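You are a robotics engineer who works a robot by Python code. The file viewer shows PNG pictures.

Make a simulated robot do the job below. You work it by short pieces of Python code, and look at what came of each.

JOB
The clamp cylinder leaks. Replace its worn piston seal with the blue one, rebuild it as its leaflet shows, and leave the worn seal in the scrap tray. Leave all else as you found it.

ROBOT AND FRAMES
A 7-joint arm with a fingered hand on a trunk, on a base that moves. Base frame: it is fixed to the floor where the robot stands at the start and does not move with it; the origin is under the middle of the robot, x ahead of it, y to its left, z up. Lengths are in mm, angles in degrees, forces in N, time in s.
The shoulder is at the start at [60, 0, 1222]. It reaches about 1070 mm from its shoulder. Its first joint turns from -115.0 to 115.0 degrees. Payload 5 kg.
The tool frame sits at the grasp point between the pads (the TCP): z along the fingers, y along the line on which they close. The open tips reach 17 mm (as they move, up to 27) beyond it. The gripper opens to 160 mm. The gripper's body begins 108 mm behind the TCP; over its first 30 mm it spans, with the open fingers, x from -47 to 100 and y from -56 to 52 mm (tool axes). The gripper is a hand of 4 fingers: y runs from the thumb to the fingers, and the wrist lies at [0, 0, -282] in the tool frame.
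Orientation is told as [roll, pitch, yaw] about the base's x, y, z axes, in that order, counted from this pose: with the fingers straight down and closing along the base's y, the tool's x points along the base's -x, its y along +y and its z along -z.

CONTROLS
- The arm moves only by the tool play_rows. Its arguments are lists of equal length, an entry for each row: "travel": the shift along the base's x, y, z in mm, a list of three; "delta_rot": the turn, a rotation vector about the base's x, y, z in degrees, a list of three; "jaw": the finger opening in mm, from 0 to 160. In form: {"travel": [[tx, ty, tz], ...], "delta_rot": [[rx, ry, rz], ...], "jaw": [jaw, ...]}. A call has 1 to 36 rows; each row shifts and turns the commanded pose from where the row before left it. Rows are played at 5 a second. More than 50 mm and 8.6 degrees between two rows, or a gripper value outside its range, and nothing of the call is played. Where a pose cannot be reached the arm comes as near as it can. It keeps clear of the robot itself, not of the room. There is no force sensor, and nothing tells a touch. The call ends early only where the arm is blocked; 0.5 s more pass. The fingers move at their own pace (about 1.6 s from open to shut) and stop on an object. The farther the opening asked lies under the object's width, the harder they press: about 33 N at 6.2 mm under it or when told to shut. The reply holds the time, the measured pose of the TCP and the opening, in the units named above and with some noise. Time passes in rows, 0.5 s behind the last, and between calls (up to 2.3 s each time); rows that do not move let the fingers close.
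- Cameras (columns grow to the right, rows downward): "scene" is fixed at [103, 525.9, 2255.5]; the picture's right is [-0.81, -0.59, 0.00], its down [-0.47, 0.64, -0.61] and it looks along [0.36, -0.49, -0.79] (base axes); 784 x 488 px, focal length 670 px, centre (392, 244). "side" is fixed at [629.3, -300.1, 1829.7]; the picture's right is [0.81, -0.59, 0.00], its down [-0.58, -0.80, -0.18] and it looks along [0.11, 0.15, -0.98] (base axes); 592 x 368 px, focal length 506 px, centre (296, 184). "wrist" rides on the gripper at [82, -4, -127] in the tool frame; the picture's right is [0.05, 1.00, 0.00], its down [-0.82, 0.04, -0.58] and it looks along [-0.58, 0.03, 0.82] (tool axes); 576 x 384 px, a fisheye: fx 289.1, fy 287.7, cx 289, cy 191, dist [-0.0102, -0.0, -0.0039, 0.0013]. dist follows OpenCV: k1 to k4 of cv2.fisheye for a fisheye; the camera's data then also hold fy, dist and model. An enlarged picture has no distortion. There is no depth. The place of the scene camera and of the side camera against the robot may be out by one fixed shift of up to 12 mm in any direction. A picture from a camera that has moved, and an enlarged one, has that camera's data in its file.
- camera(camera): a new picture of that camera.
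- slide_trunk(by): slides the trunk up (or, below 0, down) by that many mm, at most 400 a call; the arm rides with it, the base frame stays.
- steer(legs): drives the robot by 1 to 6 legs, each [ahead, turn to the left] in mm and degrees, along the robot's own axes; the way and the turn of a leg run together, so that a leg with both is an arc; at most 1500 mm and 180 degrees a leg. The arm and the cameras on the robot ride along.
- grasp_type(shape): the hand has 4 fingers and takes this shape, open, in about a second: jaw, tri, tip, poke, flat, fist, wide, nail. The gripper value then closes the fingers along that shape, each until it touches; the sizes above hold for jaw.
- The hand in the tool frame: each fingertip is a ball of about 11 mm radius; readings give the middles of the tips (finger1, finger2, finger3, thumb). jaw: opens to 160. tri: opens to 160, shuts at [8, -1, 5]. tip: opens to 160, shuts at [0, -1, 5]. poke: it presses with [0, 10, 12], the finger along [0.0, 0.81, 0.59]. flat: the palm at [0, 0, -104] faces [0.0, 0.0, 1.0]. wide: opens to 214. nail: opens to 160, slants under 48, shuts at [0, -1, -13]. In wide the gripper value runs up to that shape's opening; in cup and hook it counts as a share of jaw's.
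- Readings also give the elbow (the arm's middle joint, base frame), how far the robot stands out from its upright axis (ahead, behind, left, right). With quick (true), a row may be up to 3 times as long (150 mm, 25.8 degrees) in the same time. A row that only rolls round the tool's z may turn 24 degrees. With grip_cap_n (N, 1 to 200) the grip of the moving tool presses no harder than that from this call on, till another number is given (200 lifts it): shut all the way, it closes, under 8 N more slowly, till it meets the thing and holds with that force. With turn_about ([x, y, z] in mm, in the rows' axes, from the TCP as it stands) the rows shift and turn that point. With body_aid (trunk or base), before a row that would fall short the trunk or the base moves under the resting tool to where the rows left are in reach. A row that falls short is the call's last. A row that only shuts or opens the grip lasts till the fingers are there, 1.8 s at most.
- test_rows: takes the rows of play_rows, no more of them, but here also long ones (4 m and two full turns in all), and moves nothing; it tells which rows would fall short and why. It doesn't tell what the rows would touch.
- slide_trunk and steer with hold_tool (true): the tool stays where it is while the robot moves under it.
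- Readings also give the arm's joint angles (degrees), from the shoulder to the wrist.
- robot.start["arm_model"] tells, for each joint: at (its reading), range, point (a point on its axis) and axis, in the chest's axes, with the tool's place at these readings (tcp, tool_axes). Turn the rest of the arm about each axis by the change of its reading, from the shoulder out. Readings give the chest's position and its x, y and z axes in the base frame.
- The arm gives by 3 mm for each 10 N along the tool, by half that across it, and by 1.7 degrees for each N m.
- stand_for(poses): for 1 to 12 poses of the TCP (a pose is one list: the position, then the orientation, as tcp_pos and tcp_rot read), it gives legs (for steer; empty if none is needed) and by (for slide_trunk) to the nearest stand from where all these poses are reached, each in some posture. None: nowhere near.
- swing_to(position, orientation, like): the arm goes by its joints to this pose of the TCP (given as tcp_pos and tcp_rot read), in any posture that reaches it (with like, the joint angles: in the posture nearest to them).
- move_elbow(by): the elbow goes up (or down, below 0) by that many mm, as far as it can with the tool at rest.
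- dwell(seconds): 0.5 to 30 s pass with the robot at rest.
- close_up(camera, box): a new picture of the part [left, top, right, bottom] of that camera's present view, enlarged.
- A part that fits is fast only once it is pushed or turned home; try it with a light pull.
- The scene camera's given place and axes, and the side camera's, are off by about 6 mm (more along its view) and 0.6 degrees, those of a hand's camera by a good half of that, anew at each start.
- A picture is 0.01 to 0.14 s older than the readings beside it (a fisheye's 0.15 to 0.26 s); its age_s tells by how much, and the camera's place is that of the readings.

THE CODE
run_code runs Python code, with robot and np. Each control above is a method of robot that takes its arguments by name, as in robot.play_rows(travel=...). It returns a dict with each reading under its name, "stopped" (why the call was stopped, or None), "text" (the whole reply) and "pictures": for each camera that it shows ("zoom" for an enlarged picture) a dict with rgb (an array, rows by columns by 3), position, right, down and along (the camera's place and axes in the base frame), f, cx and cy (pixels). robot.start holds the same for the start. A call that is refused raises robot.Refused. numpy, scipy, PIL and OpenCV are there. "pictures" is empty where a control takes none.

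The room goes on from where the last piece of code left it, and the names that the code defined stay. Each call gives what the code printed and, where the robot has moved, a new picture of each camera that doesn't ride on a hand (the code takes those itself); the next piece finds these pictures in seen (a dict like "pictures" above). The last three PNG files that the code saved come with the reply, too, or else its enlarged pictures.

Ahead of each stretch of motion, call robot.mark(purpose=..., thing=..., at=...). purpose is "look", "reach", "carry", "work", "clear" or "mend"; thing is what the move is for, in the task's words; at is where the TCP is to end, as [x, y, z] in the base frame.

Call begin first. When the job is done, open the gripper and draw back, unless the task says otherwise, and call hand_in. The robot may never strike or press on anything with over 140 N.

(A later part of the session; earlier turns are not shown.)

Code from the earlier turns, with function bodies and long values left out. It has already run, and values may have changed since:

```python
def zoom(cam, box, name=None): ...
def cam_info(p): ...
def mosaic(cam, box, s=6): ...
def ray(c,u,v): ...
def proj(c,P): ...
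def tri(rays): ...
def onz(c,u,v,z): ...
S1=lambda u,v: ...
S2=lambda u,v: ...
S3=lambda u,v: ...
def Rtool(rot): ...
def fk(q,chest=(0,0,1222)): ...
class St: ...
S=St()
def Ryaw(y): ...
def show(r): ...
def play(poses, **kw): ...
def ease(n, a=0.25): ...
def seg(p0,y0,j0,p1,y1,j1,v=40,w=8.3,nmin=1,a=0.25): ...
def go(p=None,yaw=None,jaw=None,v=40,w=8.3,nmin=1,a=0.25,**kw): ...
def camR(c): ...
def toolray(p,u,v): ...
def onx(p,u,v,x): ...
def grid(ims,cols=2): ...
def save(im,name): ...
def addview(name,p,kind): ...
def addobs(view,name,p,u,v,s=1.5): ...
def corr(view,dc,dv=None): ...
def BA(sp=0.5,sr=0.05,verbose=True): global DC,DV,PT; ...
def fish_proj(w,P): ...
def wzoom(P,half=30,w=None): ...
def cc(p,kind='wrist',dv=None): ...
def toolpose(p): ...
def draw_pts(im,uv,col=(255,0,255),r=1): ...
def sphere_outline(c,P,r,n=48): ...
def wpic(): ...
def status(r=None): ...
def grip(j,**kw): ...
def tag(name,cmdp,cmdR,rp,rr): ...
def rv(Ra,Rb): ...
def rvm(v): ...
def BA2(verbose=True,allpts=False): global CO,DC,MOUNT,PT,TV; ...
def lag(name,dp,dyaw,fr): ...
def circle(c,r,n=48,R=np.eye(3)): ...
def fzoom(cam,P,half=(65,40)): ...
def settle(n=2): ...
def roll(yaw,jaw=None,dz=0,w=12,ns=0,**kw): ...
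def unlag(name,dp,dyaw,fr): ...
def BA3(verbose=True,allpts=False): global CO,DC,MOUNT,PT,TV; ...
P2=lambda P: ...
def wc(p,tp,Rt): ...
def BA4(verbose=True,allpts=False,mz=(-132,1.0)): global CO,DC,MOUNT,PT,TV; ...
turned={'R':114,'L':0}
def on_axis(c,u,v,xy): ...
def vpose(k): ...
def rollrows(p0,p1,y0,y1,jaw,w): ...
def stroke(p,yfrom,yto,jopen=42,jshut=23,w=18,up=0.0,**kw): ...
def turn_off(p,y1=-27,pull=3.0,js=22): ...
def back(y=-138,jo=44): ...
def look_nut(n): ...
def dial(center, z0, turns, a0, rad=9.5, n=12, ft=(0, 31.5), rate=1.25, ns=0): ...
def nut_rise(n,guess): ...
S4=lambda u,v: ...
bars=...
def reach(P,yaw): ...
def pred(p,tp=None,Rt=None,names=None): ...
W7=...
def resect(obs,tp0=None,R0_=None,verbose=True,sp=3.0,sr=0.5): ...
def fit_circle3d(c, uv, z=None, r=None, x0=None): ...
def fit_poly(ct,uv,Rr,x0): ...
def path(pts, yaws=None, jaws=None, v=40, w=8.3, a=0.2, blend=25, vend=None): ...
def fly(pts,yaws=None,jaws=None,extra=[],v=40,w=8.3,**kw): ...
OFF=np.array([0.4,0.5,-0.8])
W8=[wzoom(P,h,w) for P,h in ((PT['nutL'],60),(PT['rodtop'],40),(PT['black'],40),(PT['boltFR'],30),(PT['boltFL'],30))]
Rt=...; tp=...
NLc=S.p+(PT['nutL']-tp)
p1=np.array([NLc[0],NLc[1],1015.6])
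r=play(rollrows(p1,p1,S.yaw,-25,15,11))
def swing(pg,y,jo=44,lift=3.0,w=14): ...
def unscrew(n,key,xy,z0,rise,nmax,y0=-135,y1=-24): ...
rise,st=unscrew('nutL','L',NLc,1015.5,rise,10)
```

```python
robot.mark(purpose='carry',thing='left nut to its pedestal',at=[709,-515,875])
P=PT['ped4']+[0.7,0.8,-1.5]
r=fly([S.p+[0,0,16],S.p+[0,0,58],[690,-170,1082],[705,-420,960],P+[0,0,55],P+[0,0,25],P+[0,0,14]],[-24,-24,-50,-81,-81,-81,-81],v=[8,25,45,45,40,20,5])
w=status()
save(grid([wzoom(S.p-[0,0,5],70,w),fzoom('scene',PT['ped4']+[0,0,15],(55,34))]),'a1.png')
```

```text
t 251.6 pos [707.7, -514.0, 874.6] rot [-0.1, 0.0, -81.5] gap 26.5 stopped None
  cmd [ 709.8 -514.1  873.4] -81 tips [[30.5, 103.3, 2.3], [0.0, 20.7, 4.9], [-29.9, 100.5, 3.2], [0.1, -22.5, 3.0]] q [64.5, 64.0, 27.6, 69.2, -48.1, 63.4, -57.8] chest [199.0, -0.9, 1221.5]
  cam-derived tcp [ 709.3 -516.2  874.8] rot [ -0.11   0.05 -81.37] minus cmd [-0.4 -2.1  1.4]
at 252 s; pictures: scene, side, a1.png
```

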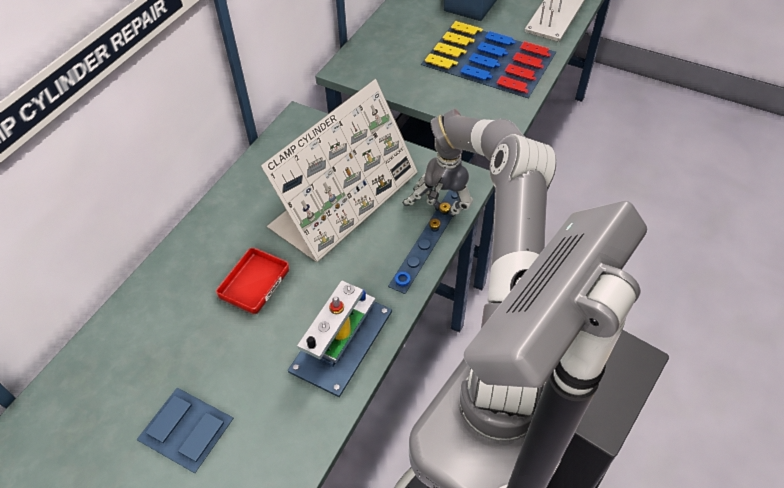

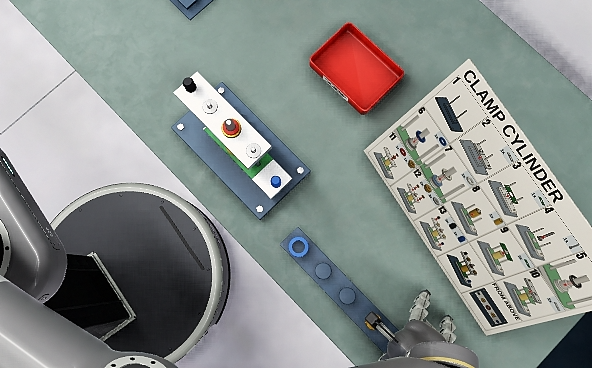

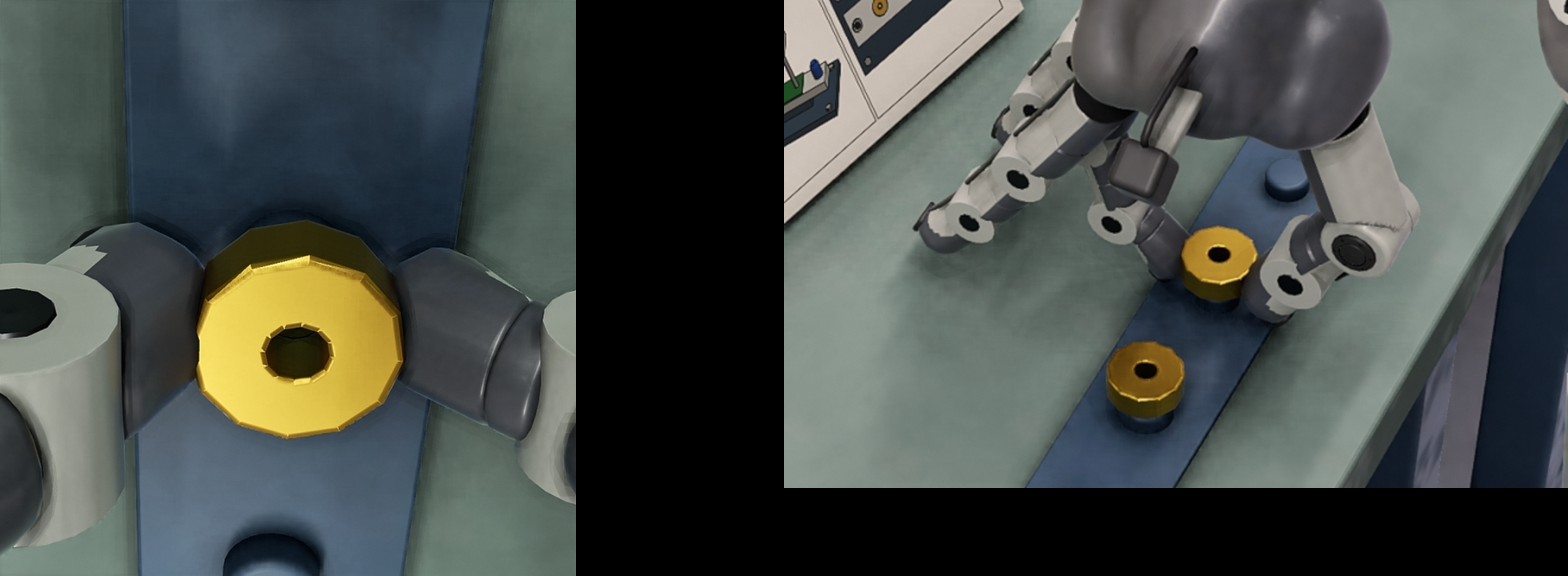

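```python
REF_side=fzoom('side',PT['rodtop']+[0,20,-40],(66,41)); REF_scene=fzoom('scene',PT['rodtop']+[0,20,-40],(70,44))
c=wc(W7[1],*[np.array([695.0,-84.6,1072.0])+[-0.29,-0.66,1.04],rvm([-0.04,-0.01,0.08])@Ryaw(-26.9)])
print('top',on_axis(c,34,134,PT['tp_NR']),'bottom',on_axis(c,47,85,PT['tp_NR']))
U=(PT['nutL']-PT['nutR']); U[2]=0; U/=np.linalg.norm(U); Vv=np.array([U[1],-U[0],0]); C0=(PT['nutL']+PT['nutR'])/2
YAW=np.degrees(np.arctan2(-Vv[0],Vv[1])); print('U',U,'yaw',YAW)
def uv(P): return np.array([(P-C0)@U,(P-C0)@Vv,P[2]])
def W(u,v,z): return np.array([*(C0+u*U+v*Vv)[:2],z])
for n in('tp_NR','tp_FR','tp_NL','tp_FL','rodtop','black','bluecap','bp_NR','bp_FR','gask_NR','boltNL','boltFL','boltNR','boltFR'): print(n,uv(PT[n]).round(2))
robot.mark(purpose='clear',thing='left nut on its pedestal',at=[707,-480,940])
r=play([(S.p,S.R,46)])
r=fly([S.p+[0,0,35],[703,-430,985]],[-81,-81],[46,46],v=[25,45])
robot.mark(purpose='reach',thing='top plate of the cylinder',at=W(25,0,999).round().tolist())
r=robot.grasp_type(shape='jaw'); S.jaw=160; show(r)
save(grid([REF_side,REF_scene]),'a1.png'); save(fzoom('side',PT['ped3']+[0,-30,0],(49,30)),'a2.png')
```

```text
top [ 669.24773812 -106.00905492  998.85715398] bottom [ 669.03973227 -106.21445928  984.12757944]
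U [-0.15105851  0.98852482  0.        ] yaw -81.31172610370255
tp_NR [-69.97 -27.65 998.58]
tp_FR [-69.76  27.82 998.83]
tp_NL [119.98 -28.06 998.32]
tp_FL [119.86  27.48 998.38]
rodtop [  -0.02   -0.21 1039.45]
black [ 105.84   -0.37 1025.97]
bluecap [-104.85    0.11  924.9 ]
bp_NR [-119.68  -27.67  896.35]
bp_FR [-119.62   27.72  896.45]
gask_NR [-67.65 -27.71 897.88]
boltNL [115.08 -55.38 866.67]
boltFL [115.39  54.78 866.69]
boltNR [-114.88  -55.23  866.68]
boltFR [-114.67   55.14  866.62]
t 254.7 pos [702.4, -430.6, 985.6] rot [-0.1, -0.1, -81.5] gap 45.3 stopped None
  cmd [ 703. -430.  985.] -81 tips [[30.4, 123.5, -14.9], [-0.3, 33.0, 7.8], [-29.8, 123.9, -14.5], [-0.5, -34.5, 3.7]] q [66.5, 46.5, 32.7, 87.2, -46.1, 64.4, -51.2] chest [199.4, -0.4, 1223.0]
t 255.6 pos [702.3, -430.8, 985.5] rot [-0.1, 0.0, -81.5] gap 159.2 stopped None
  cmd [ 703. -430.  985.] -81 tips [[29.2, 90.5, 6.3], [-0.5, 88.9, 6.5], [-30.1, 90.0, 6.3], [0.0, -89.0, 5.7]] q [66.5, 46.6, 32.7, 87.0, -46.1, 64.6, -51.3] chest [199.3, -0.4, 1223.0]
at 256 s; pictures: scene, side, a1.png, a2.png
```

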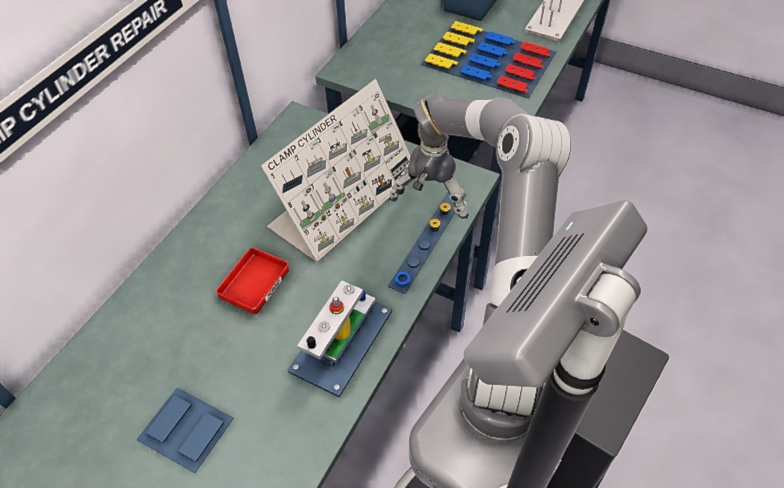

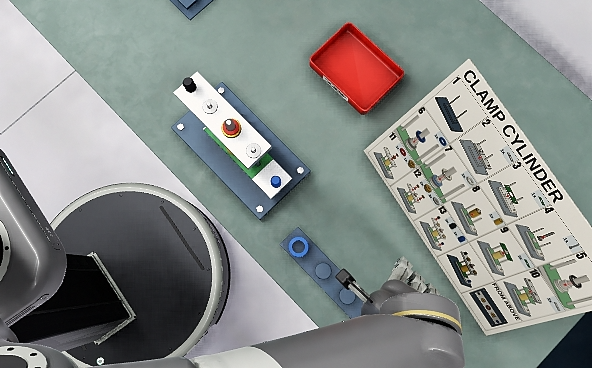

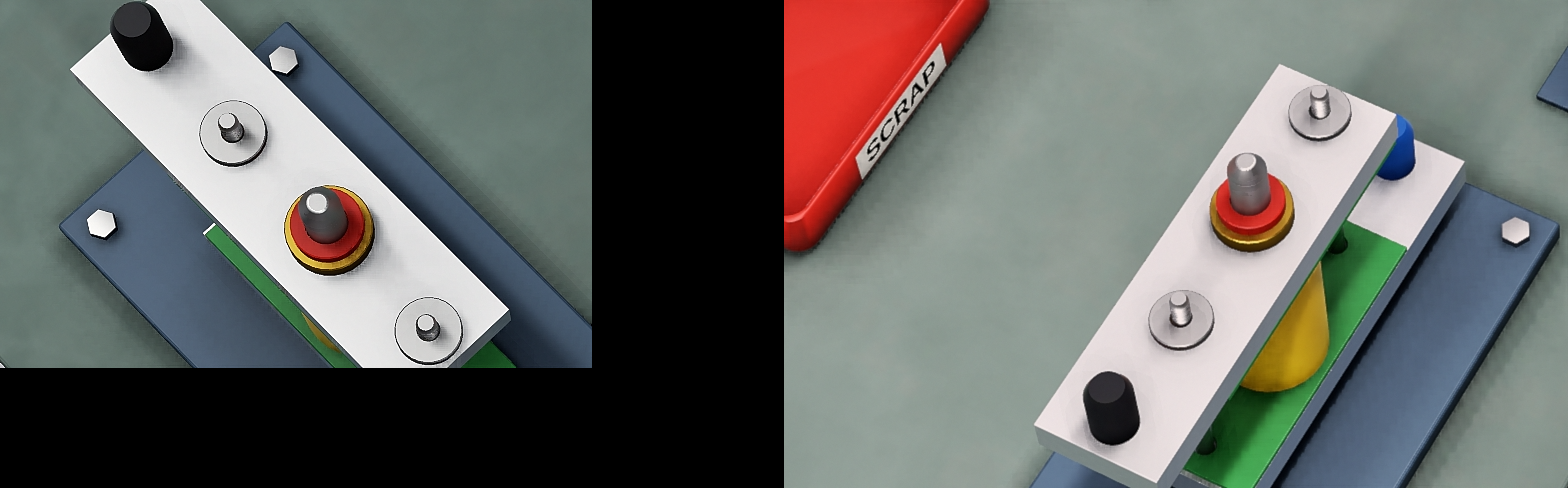

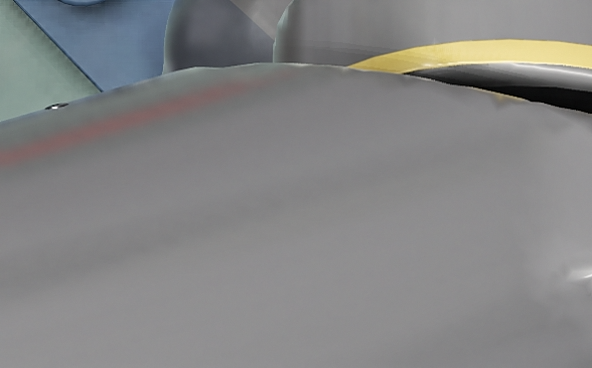

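```python
G=W(25,0,999)+OFF
r=fly([[696,-230,1075],G+[0,-20,80],G+[0,0,55],G+[0,0,20],G+[0,0,1]],[YAW]*5,[110,78,74,74,74],v=[45,45,30,25,8],extra=[(G+[0,0,0.1],Ryaw(YAW),74),(G,Ryaw(YAW),74)])
w=status()
W9=[wzoom(P,h,w) for P,h in ((W(15,0,995),110),(PT['rodtop'],40),(W(55,0,1010),40),(PT['black'],45),(W(-60,0,1005),40))]
for p in W9: print(pred(p))
save(grid(W9,3),'a1.png'); save(fzoom('scene',W(25,0,1000),(65,40)),'a2.png')
```

```text
t 259.8 pos [682.3, -8.4, 997.3] rot [0.0, 0.0, -81.9] gap 73.4 stopped None
  cmd [682.3  -7.8 998.2] -81.3 tips [[30.3, 46.2, 5.8], [-0.2, 47.1, 5.8], [-29.6, 47.4, 5.6], [0.1, -49.2, 3.9]] q [40.5, 24.8, 44.3, 125.8, -39.5, 45.6, 3.3] chest [199.4, -0.1, 1222.8]
  cam-derived tcp [681.8  -9.4 998.8] rot [  0.11  -0.16 -81.78] minus cmd [-0.5 -1.5  0.6]
{'blue': [179.0, 497.0], 'bluecap': [275.0, 432.0], 'boltFR': [383.0, 365.0], 'boltNR': [167.0, 357.0], 'bp_FR': [332.0, 412.0], 'bp_NR': [216.0, 407.0], 'gask_NR': [215.0, 322.0], 'nutL': [302.0, 196.0], 'nutR': [276.0, 559.0], 'ped1': [189.0, 550.0], 'rodtop': [285.0, 485.0], 'stripF': [227.0, 444.0], 'stripN': [143.0, 440.0], 'tp_FR': [364.0, 531.0], 'tp_NR': [186.0, 525.0]}
{'bluecap': [265.0, 134.0], 'bp_FR': [424.0, 78.0], 'bp_NR': [102.0, 66.0], 'nutR': [269.0, 488.0], 'ped1': [27.0, 462.0], 'rodtop': [294.0, 282.0], 'stripF': [132.0, 168.0], 'tp_FR': [513.0, 409.0], 'tp_NR': [19.0, 392.0]}
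{'nutL': [307.0, 408.0]}
{'black': [305.0, 223.0]}
{'blue': [30.0, 208.0], 'bluecap': [287.0, 32.0], 'nutR': [291.0, 373.0], 'ped1': [57.0, 348.0], 'ped2': [65.0, 496.0], 'rodtop': [315.0, 175.0], 'stripF': [158.0, 64.0], 'tp_FR': [526.0, 297.0], 'tp_NR': [49.0, 281.0]}
at 260 s; pictures: scene, side, a1.png, a2.png
```

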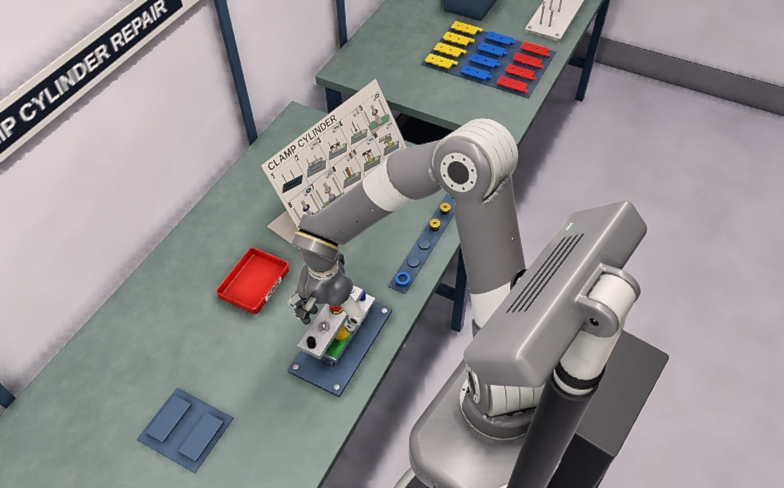

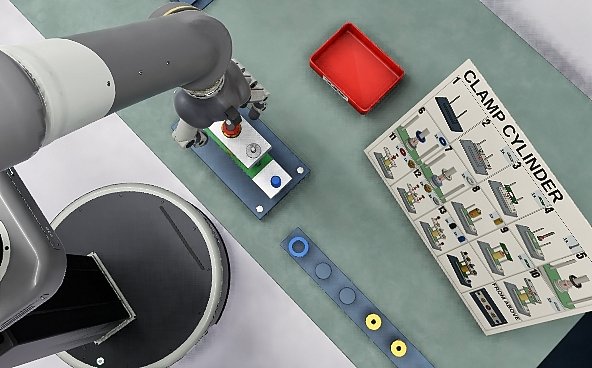

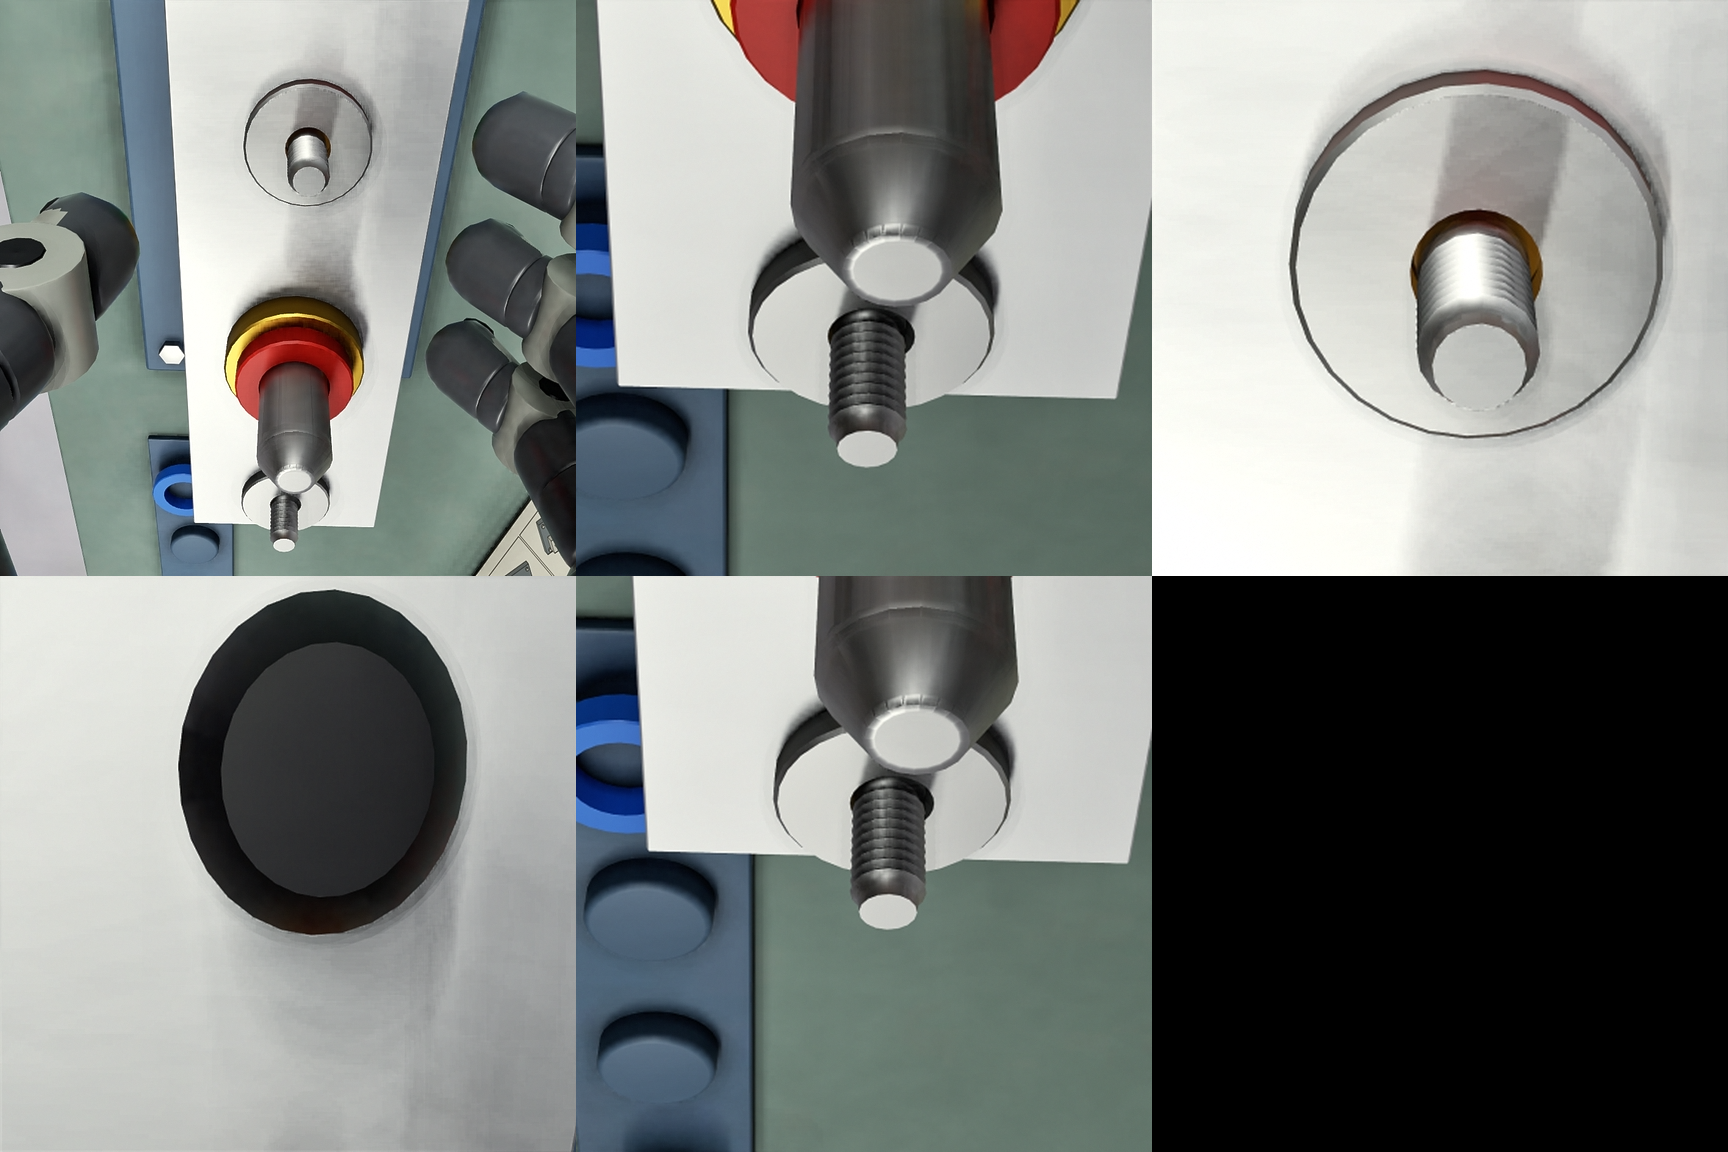

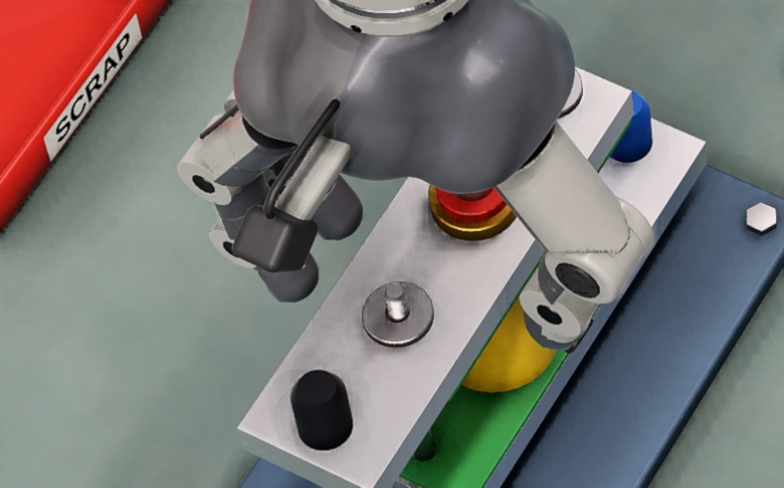

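```python
PT['tieL']=W(55,0,1016.1); PT['tieR']=W(-55,0,1016.1)
tp,Rt=resect([(W9[2],'tieL',327,366),(W9[4],'tieR',312,336),(W9[1],'rodtop',321,268),(W9[3],'black',328,193),(W9[1],'tp_NR',42,385),(W9[1],'tp_FR',540,399),(W9[0],'boltNR',172,353),(W9[4],'ped1',75,345),(W9[4],'ped2',82,492)])
print(uv(tp), rv(Rt,Ryaw(YAW)))
c=wc(W9[2],tp,Rt)
for nm,uvs,z in (('washer',[(141,265),(510,245),(316,436),(330,84),(180,150),(470,370)],1002),('hole',[(259,272),(391,268),(326,210),(280,225),(372,225)],1002),('tie',[(281,368),(374,366),(327,324),(327,409)],1016.1)):
    x,e=fit_circle3d(c,uvs,z=z,x0=[*PT['tieL'][:2],5]); print(nm,uv(np.array([x[0],x[1],z])).round(2),x[2].round(2),e.round(2))
```

```text
true-cmd [-1.54 -1.96 -0.18 -0.07  0.08 -0.4 ] res [ 1.6 -0.7  1.  -0.4  0.3  0.6 -0.8  0.2 -0.6 -0.2 -1.2  0.5  0.2  1.1
 -0.4 -0.3  0.4  0.1]
[ 23.73006258  -1.34954018 998.02071179] [-0.06826152  0.07924001 -0.39566896]
washer [  55.42   -0.16 1002.  ] 12.87 0.11
hole [  55.21   -0.17 1002.  ] 4.59 0.09
tie [  54.74   -0.31 1016.1 ] 2.95 0.0
at 260 s; pictures: none, as the robot has not moved
```

```python
robot.mark(purpose='reach',thing='top plate of the cylinder',at=W(25,0,999).round().tolist())
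p1=S.p+1.2*U+1.5*Vv+[0,0,0.9]; y1=YAW+0.4
r=play([(p1,Ryaw(y1),68),(p1,Ryaw(y1),40),(p1,Ryaw(y1),40)],grip_cap_n=20); S.yaw=y1; show(r); w=status()
W9=[wzoom(P,h,w) for P,h in ((W(15,0,995),110),(PT['rodtop'],40),(W(55,0,1010),40))]
for p in W9: print(pred(p))
save(grid(W9,3),'a1.png'); save(fzoom('scene',W(25,0,1000),(65,40)),'a2.png')
```

```text
t 261.1 pos [682.6, -7.9, 997.8] rot [0.0, -0.1, -81.3] gap 51.7 stopped None
  cmd [683.6  -6.4 999.1] -80.9 tips [[29.9, 36.2, 5.5], [0.0, 36.9, 6.7], [-29.6, 36.8, 5.9], [0.0, -37.4, 4.7]] q [40.6, 24.8, 44.4, 125.7, -39.6, 45.7, 2.8] chest [199.3, -0.2, 1222.8]
  cam-derived tcp [684.4  -8.3 999.5] rot [  0.14  -0.01 -81.37] minus cmd [ 0.8 -1.9  0.4]
{'blue': [191.0, 496.0], 'bluecap': [286.0, 431.0], 'boltFR': [394.0, 366.0], 'boltNR': [180.0, 356.0], 'bp_FR': [343.0, 412.0], 'bp_NR': [229.0, 406.0], 'gask_NR': [228.0, 322.0], 'nutL': [312.0, 200.0], 'nutR': [286.0, 557.0], 'ped1': [201.0, 548.0], 'rodtop': [294.0, 484.0], 'stripF': [239.0, 443.0], 'stripN': [157.0, 439.0], 'tp_FR': [373.0, 529.0], 'tp_NR': [197.0, 523.0], 'tieL': [311.0, 192.0], 'tieR': [286.0, 546.0]}
{'blue': [27.0, 313.0], 'bluecap': [292.0, 133.0], 'bp_FR': [451.0, 79.0], 'bp_NR': [131.0, 65.0], 'nutR': [290.0, 485.0], 'ped1': [55.0, 459.0], 'rodtop': [313.0, 281.0], 'stripF': [160.0, 166.0], 'tp_FR': [534.0, 408.0], 'tp_NR': [43.0, 389.0], 'tieR': [291.0, 454.0]}
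{'nutL': [321.0, 417.0], 'tieL': [320.0, 395.0]}
at 261 s; pictures: scene, side, a1.png, a2.png
```

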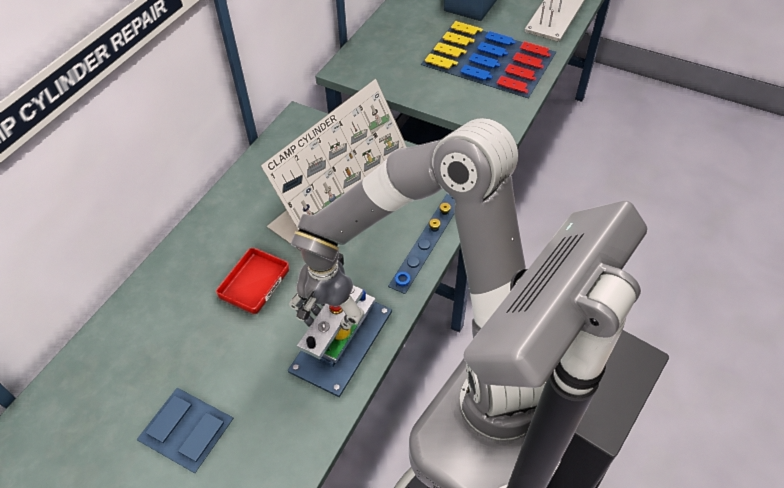

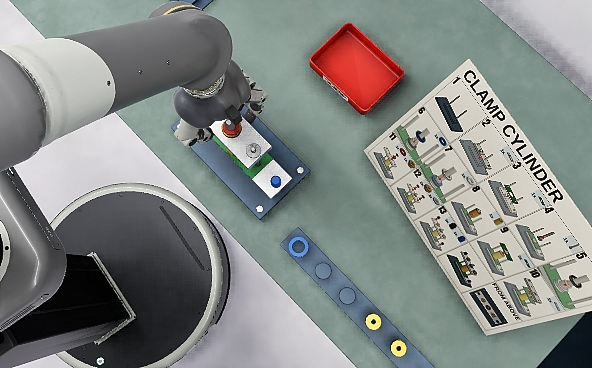

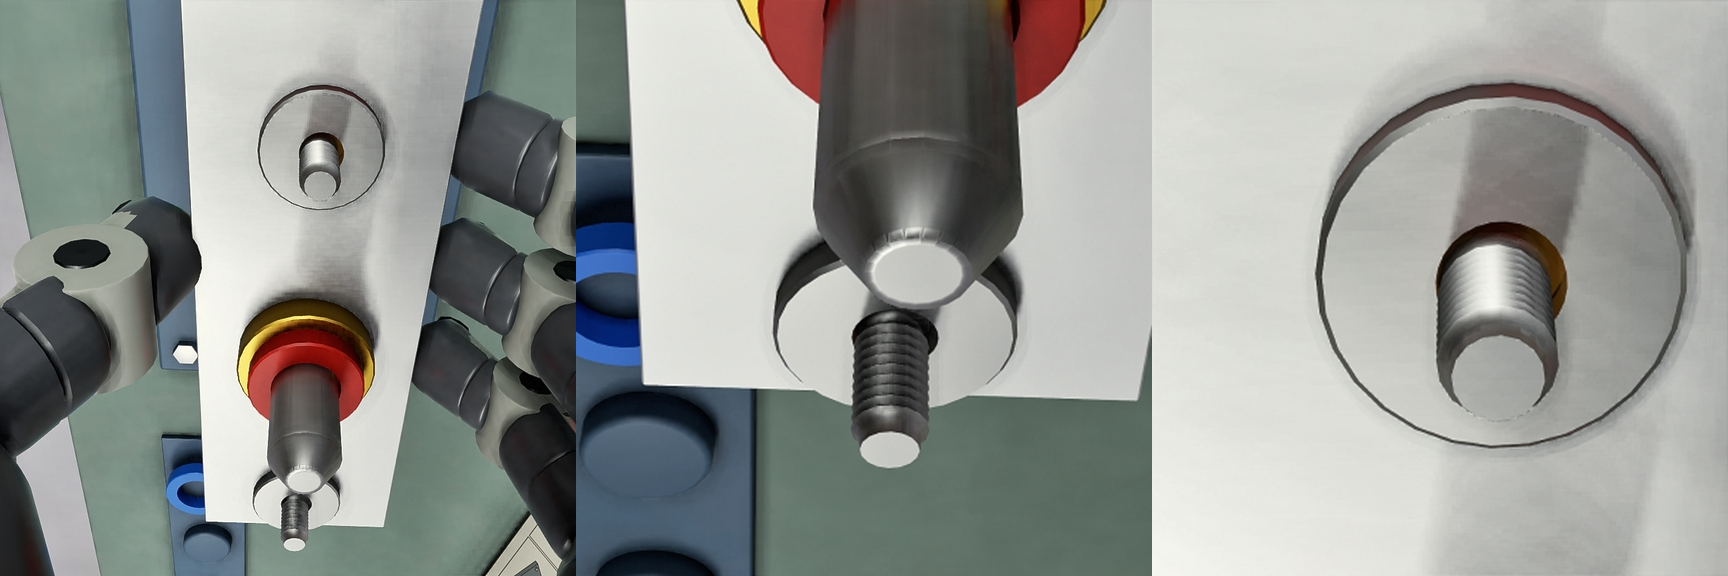

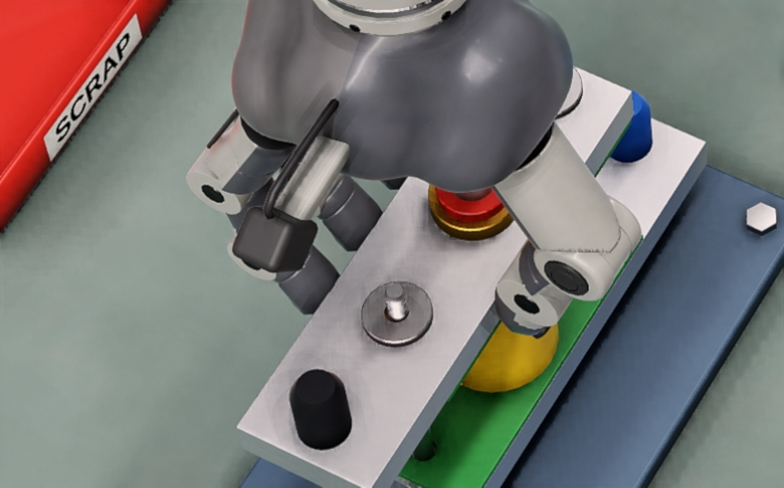

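```python
robot.mark(purpose='carry',thing='top plate to its rest',at=[780,336,876])
p0=S.p.copy(); GP=p0.copy(); GY=S.yaw
r=play([(p0+[0,0,dz],S.R,40) for dz in (1.5,4,7,11,15,18.5,20,20.1)]); show(r); w=status()
W9=[wzoom(P,h,w) for P,h in ((W(15,0,1015),110),(PT['rodtop'],40),(W(55,0,1020),40))]
save(grid(W9,3),'a1.png'); save(grid([fzoom('scene',W(25,0,1000),(65,40)),fzoom('side',W(-30,0,1000),(49,30))]),'a2.png')
```

```text
t 263.0 pos [683.4, -8.3, 1018.5] rot [0.0, -0.1, -81.3] gap 51.6 stopped None
  cmd [ 683.6   -6.4 1019.2] -80.9 tips [[29.9, 36.2, 5.5], [0.5, 36.1, 6.2], [-29.5, 36.1, 6.2], [0.1, -38.3, 3.8]] q [42.3, 22.5, 46.2, 125.2, -37.3, 48.3, -0.5] chest [199.6, -0.2, 1222.8]
  cam-derived tcp [ 683.4   -7.2 1019. ] rot [  0.08  -0.12 -81.38] minus cmd [-0.2 -0.7 -0.2]
at 263 s; pictures: scene, side, a1.png, a2.png
```

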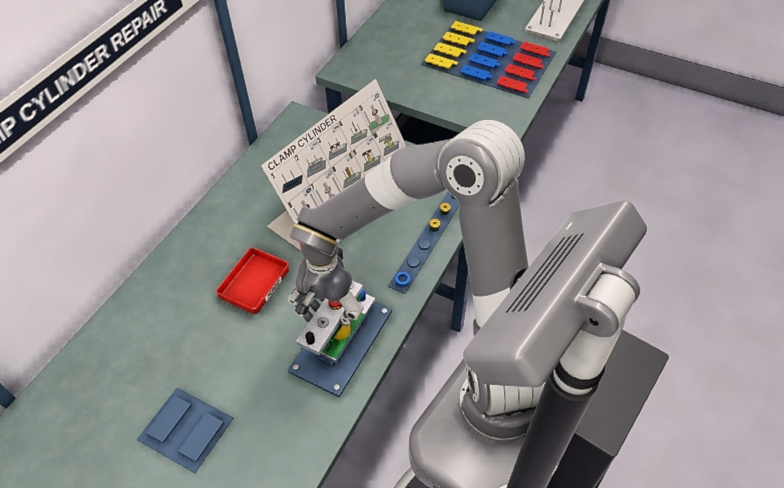

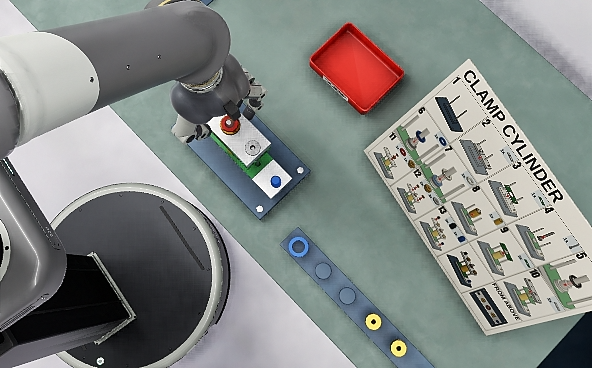

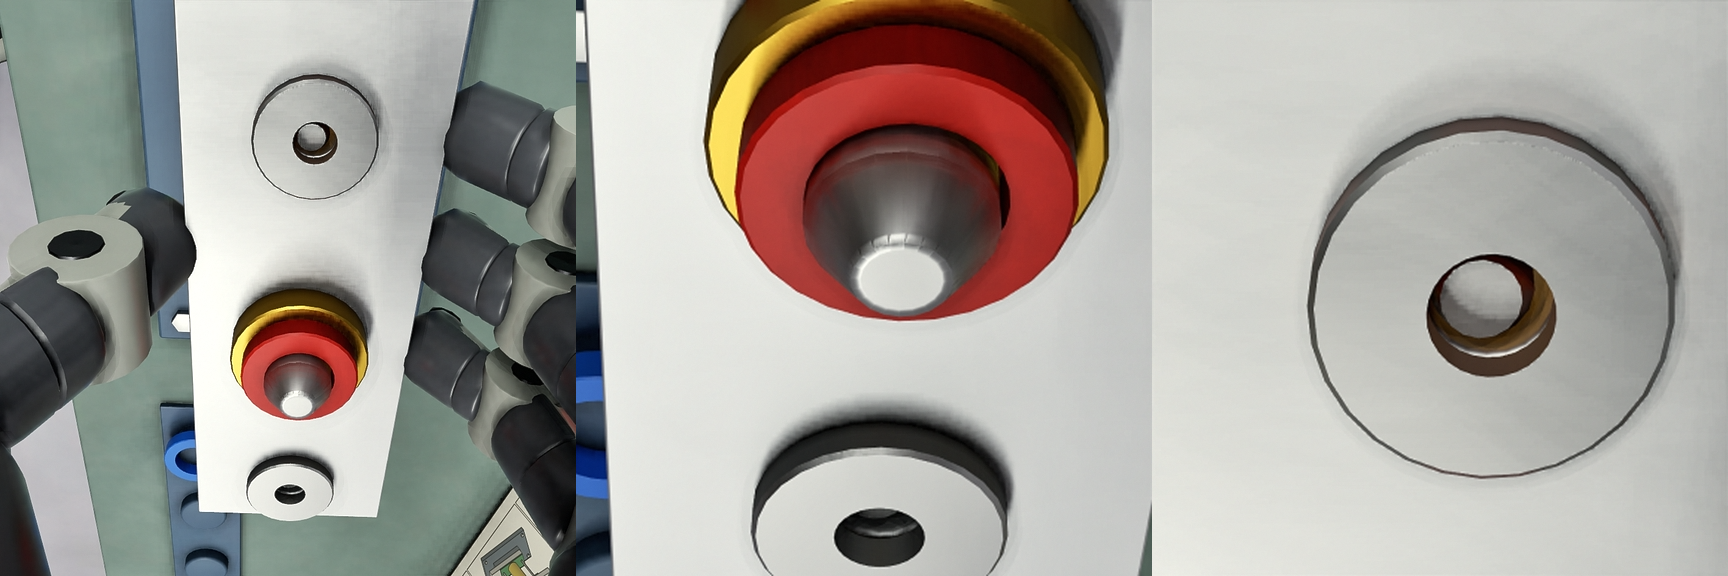

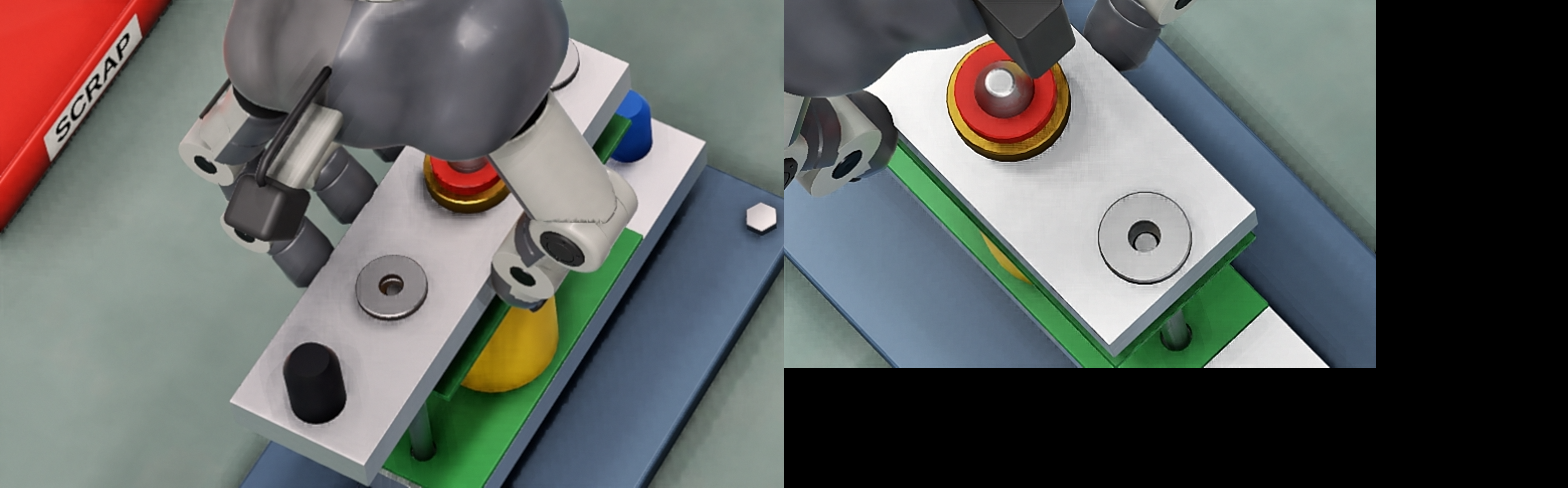

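```python
NB=np.mean(bars['near'],0); FB=np.mean(bars['far'],0)
p0=S.p-0.5*Vv
P=NB+[1.0,1.2,14.2]
r=fly([p0+[0,0,14],p0+[0,0,58],[700,110,1075],[770,310,960],P+[0,0,45],P+[0,0,8]],[GY]*6,v=[5,12,28,30,25,10])
w=status()
save(grid([wzoom(S.p-[0,0,5],150,w),fzoom('scene',NB+[0,0,15],(65,40))]),'a1.png'); save(grid([fzoom('scene',W(0,0,980),(55,34)),fzoom('side',W(0,0,980),(49,30))]),'a2.png')
```

```text
t 268.9 pos [780.6, 336.8, 883.8] rot [0.0, -0.2, -81.3] gap 51.5 stopped None
  cmd [780.9 337.  883.3] -80.9 tips [[29.9, 36.2, 5.5], [0.5, 36.1, 6.2], [-29.5, 36.1, 6.2], [0.5, -37.6, 3.9]] q [-9.5, 57.4, 34.6, 86.5, -54.8, 56.9, 34.9] chest [200.5, -0.5, 1222.2]
  cam-derived tcp [782.3 336.4 885. ] rot [  0.07  -0.17 -81.31] minus cmd [ 1.4 -0.6  1.6]
at 269 s; pictures: scene, side, a1.png, a2.png
```

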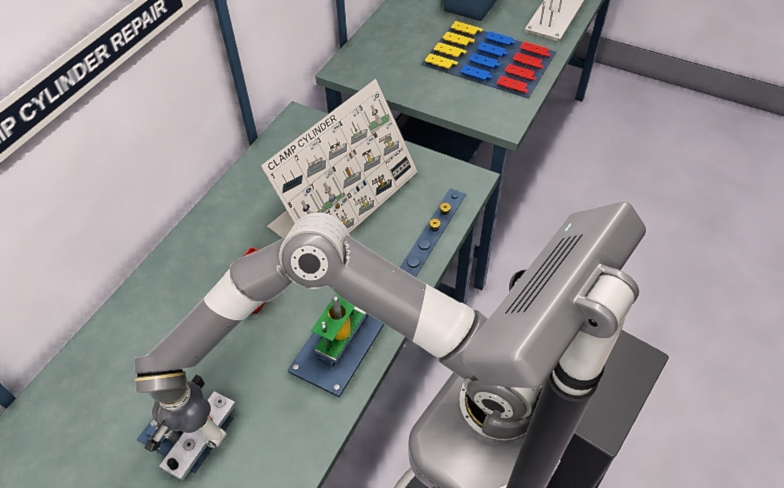

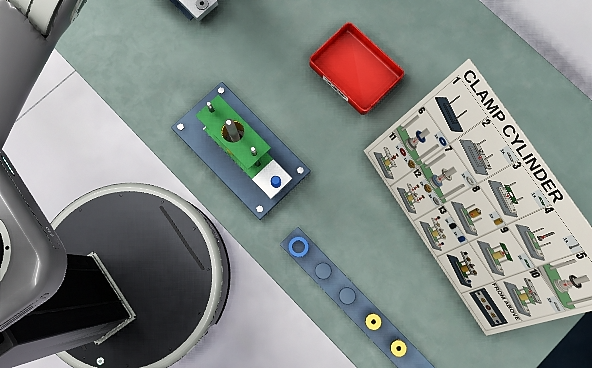

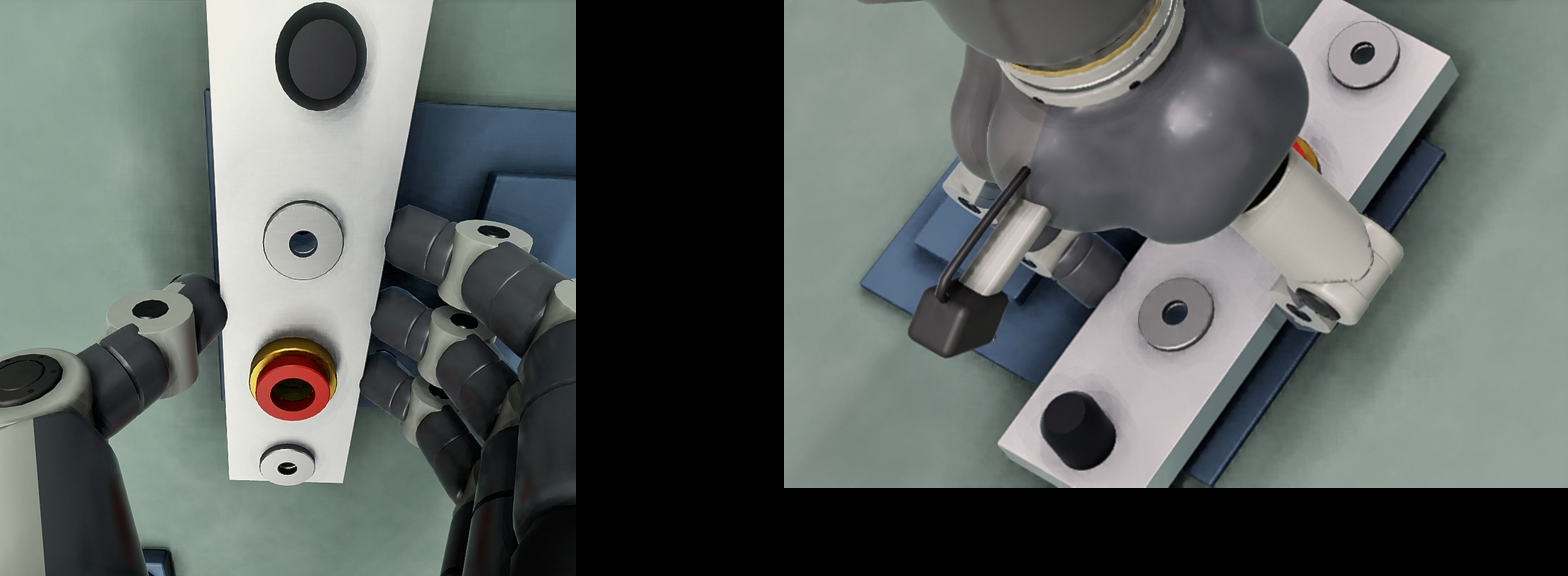

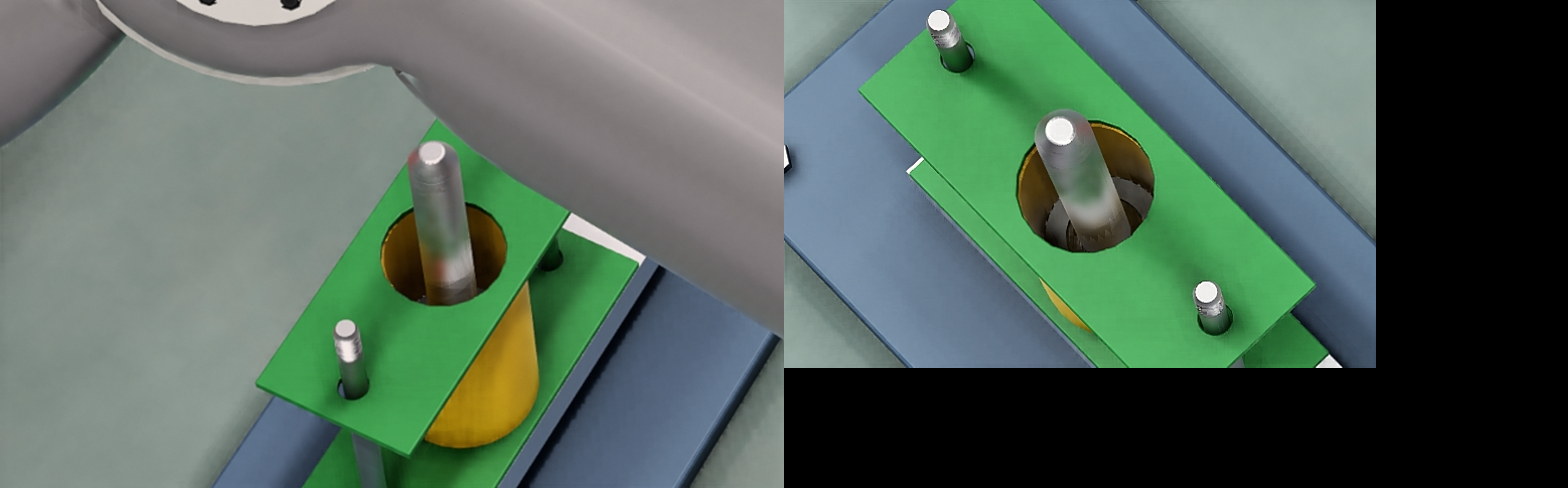

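```python
p0=S.p.copy()
r=play([(p0-[0,0,dz],S.R,40) for dz in (2,4.5,6.5,8,9,9.6,9.7)]); show(r); w=status(); PLATE_SET=(S.p.copy(),S.yaw)
save(grid([wzoom(S.p-[0,0,5],150,w),fzoom('scene',NB+[0,0,15],(65,40))]),'a1.png')
```

```text
t 270.3 pos [781.4, 336.2, 879.1] rot [0.2, 0.1, -81.4] gap 51.5 stopped None
  cmd [780.9 337.  873.6] -80.9 tips [[29.9, 36.2, 5.5], [0.5, 36.1, 6.2], [-29.5, 36.1, 6.2], [0.5, -37.6, 3.9]] q [-8.9, 58.4, 35.5, 86.5, -56.4, 56.6, 36.0] chest [198.7, 0.5, 1222.9]
  cam-derived tcp [782.4 335.1 879.9] rot [  0.23  -0.06 -81.39] minus cmd [ 1.5 -1.9  6.3]
at 270 s; pictures: scene, side, a1.png
```

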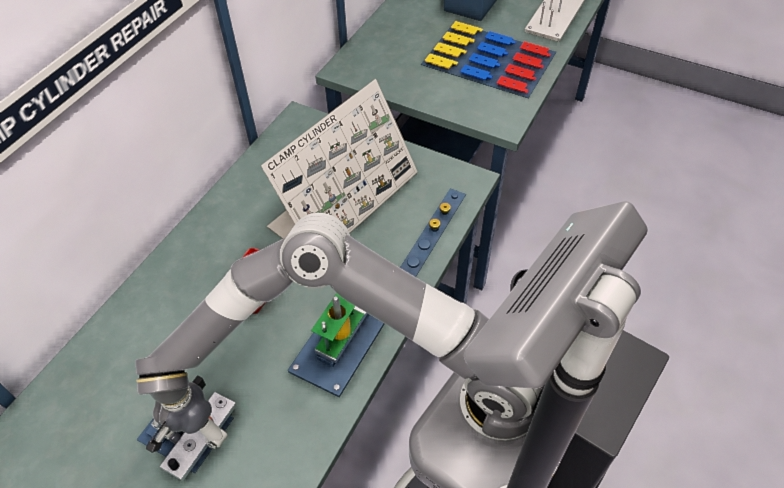

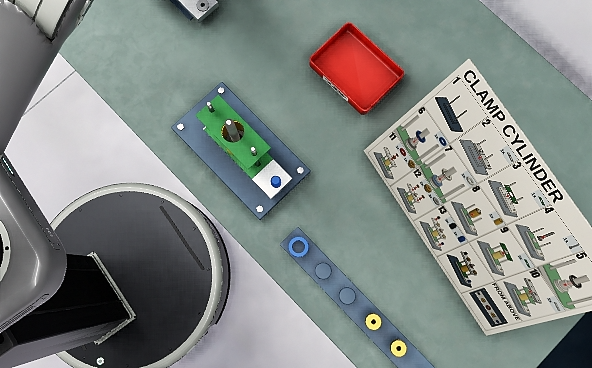

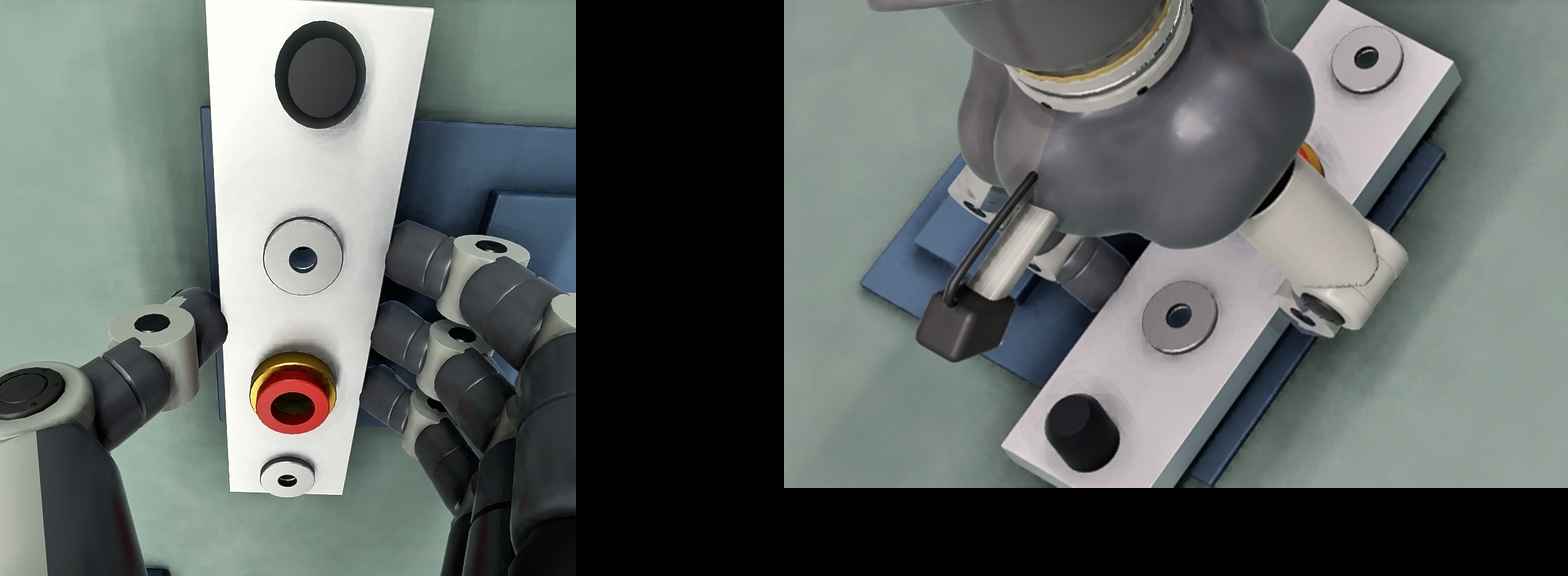

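```python
pw=wzoom(bars['far'][2],40,w); tpn=np.array([781.7,335.8,879.3]); Rn=Rtool([0.2,0.0,-81.4])
c=wc(pw,tpn,Rn); print(proj(c,bars['far'][2]))
ps=fzoom('scene',NB+[20,50,0],(45,28))
save(grid([pw,ps]),'a1.png')
```

```text
[245.90118736 363.07252356]
at 270 s; pictures: a1.png
```

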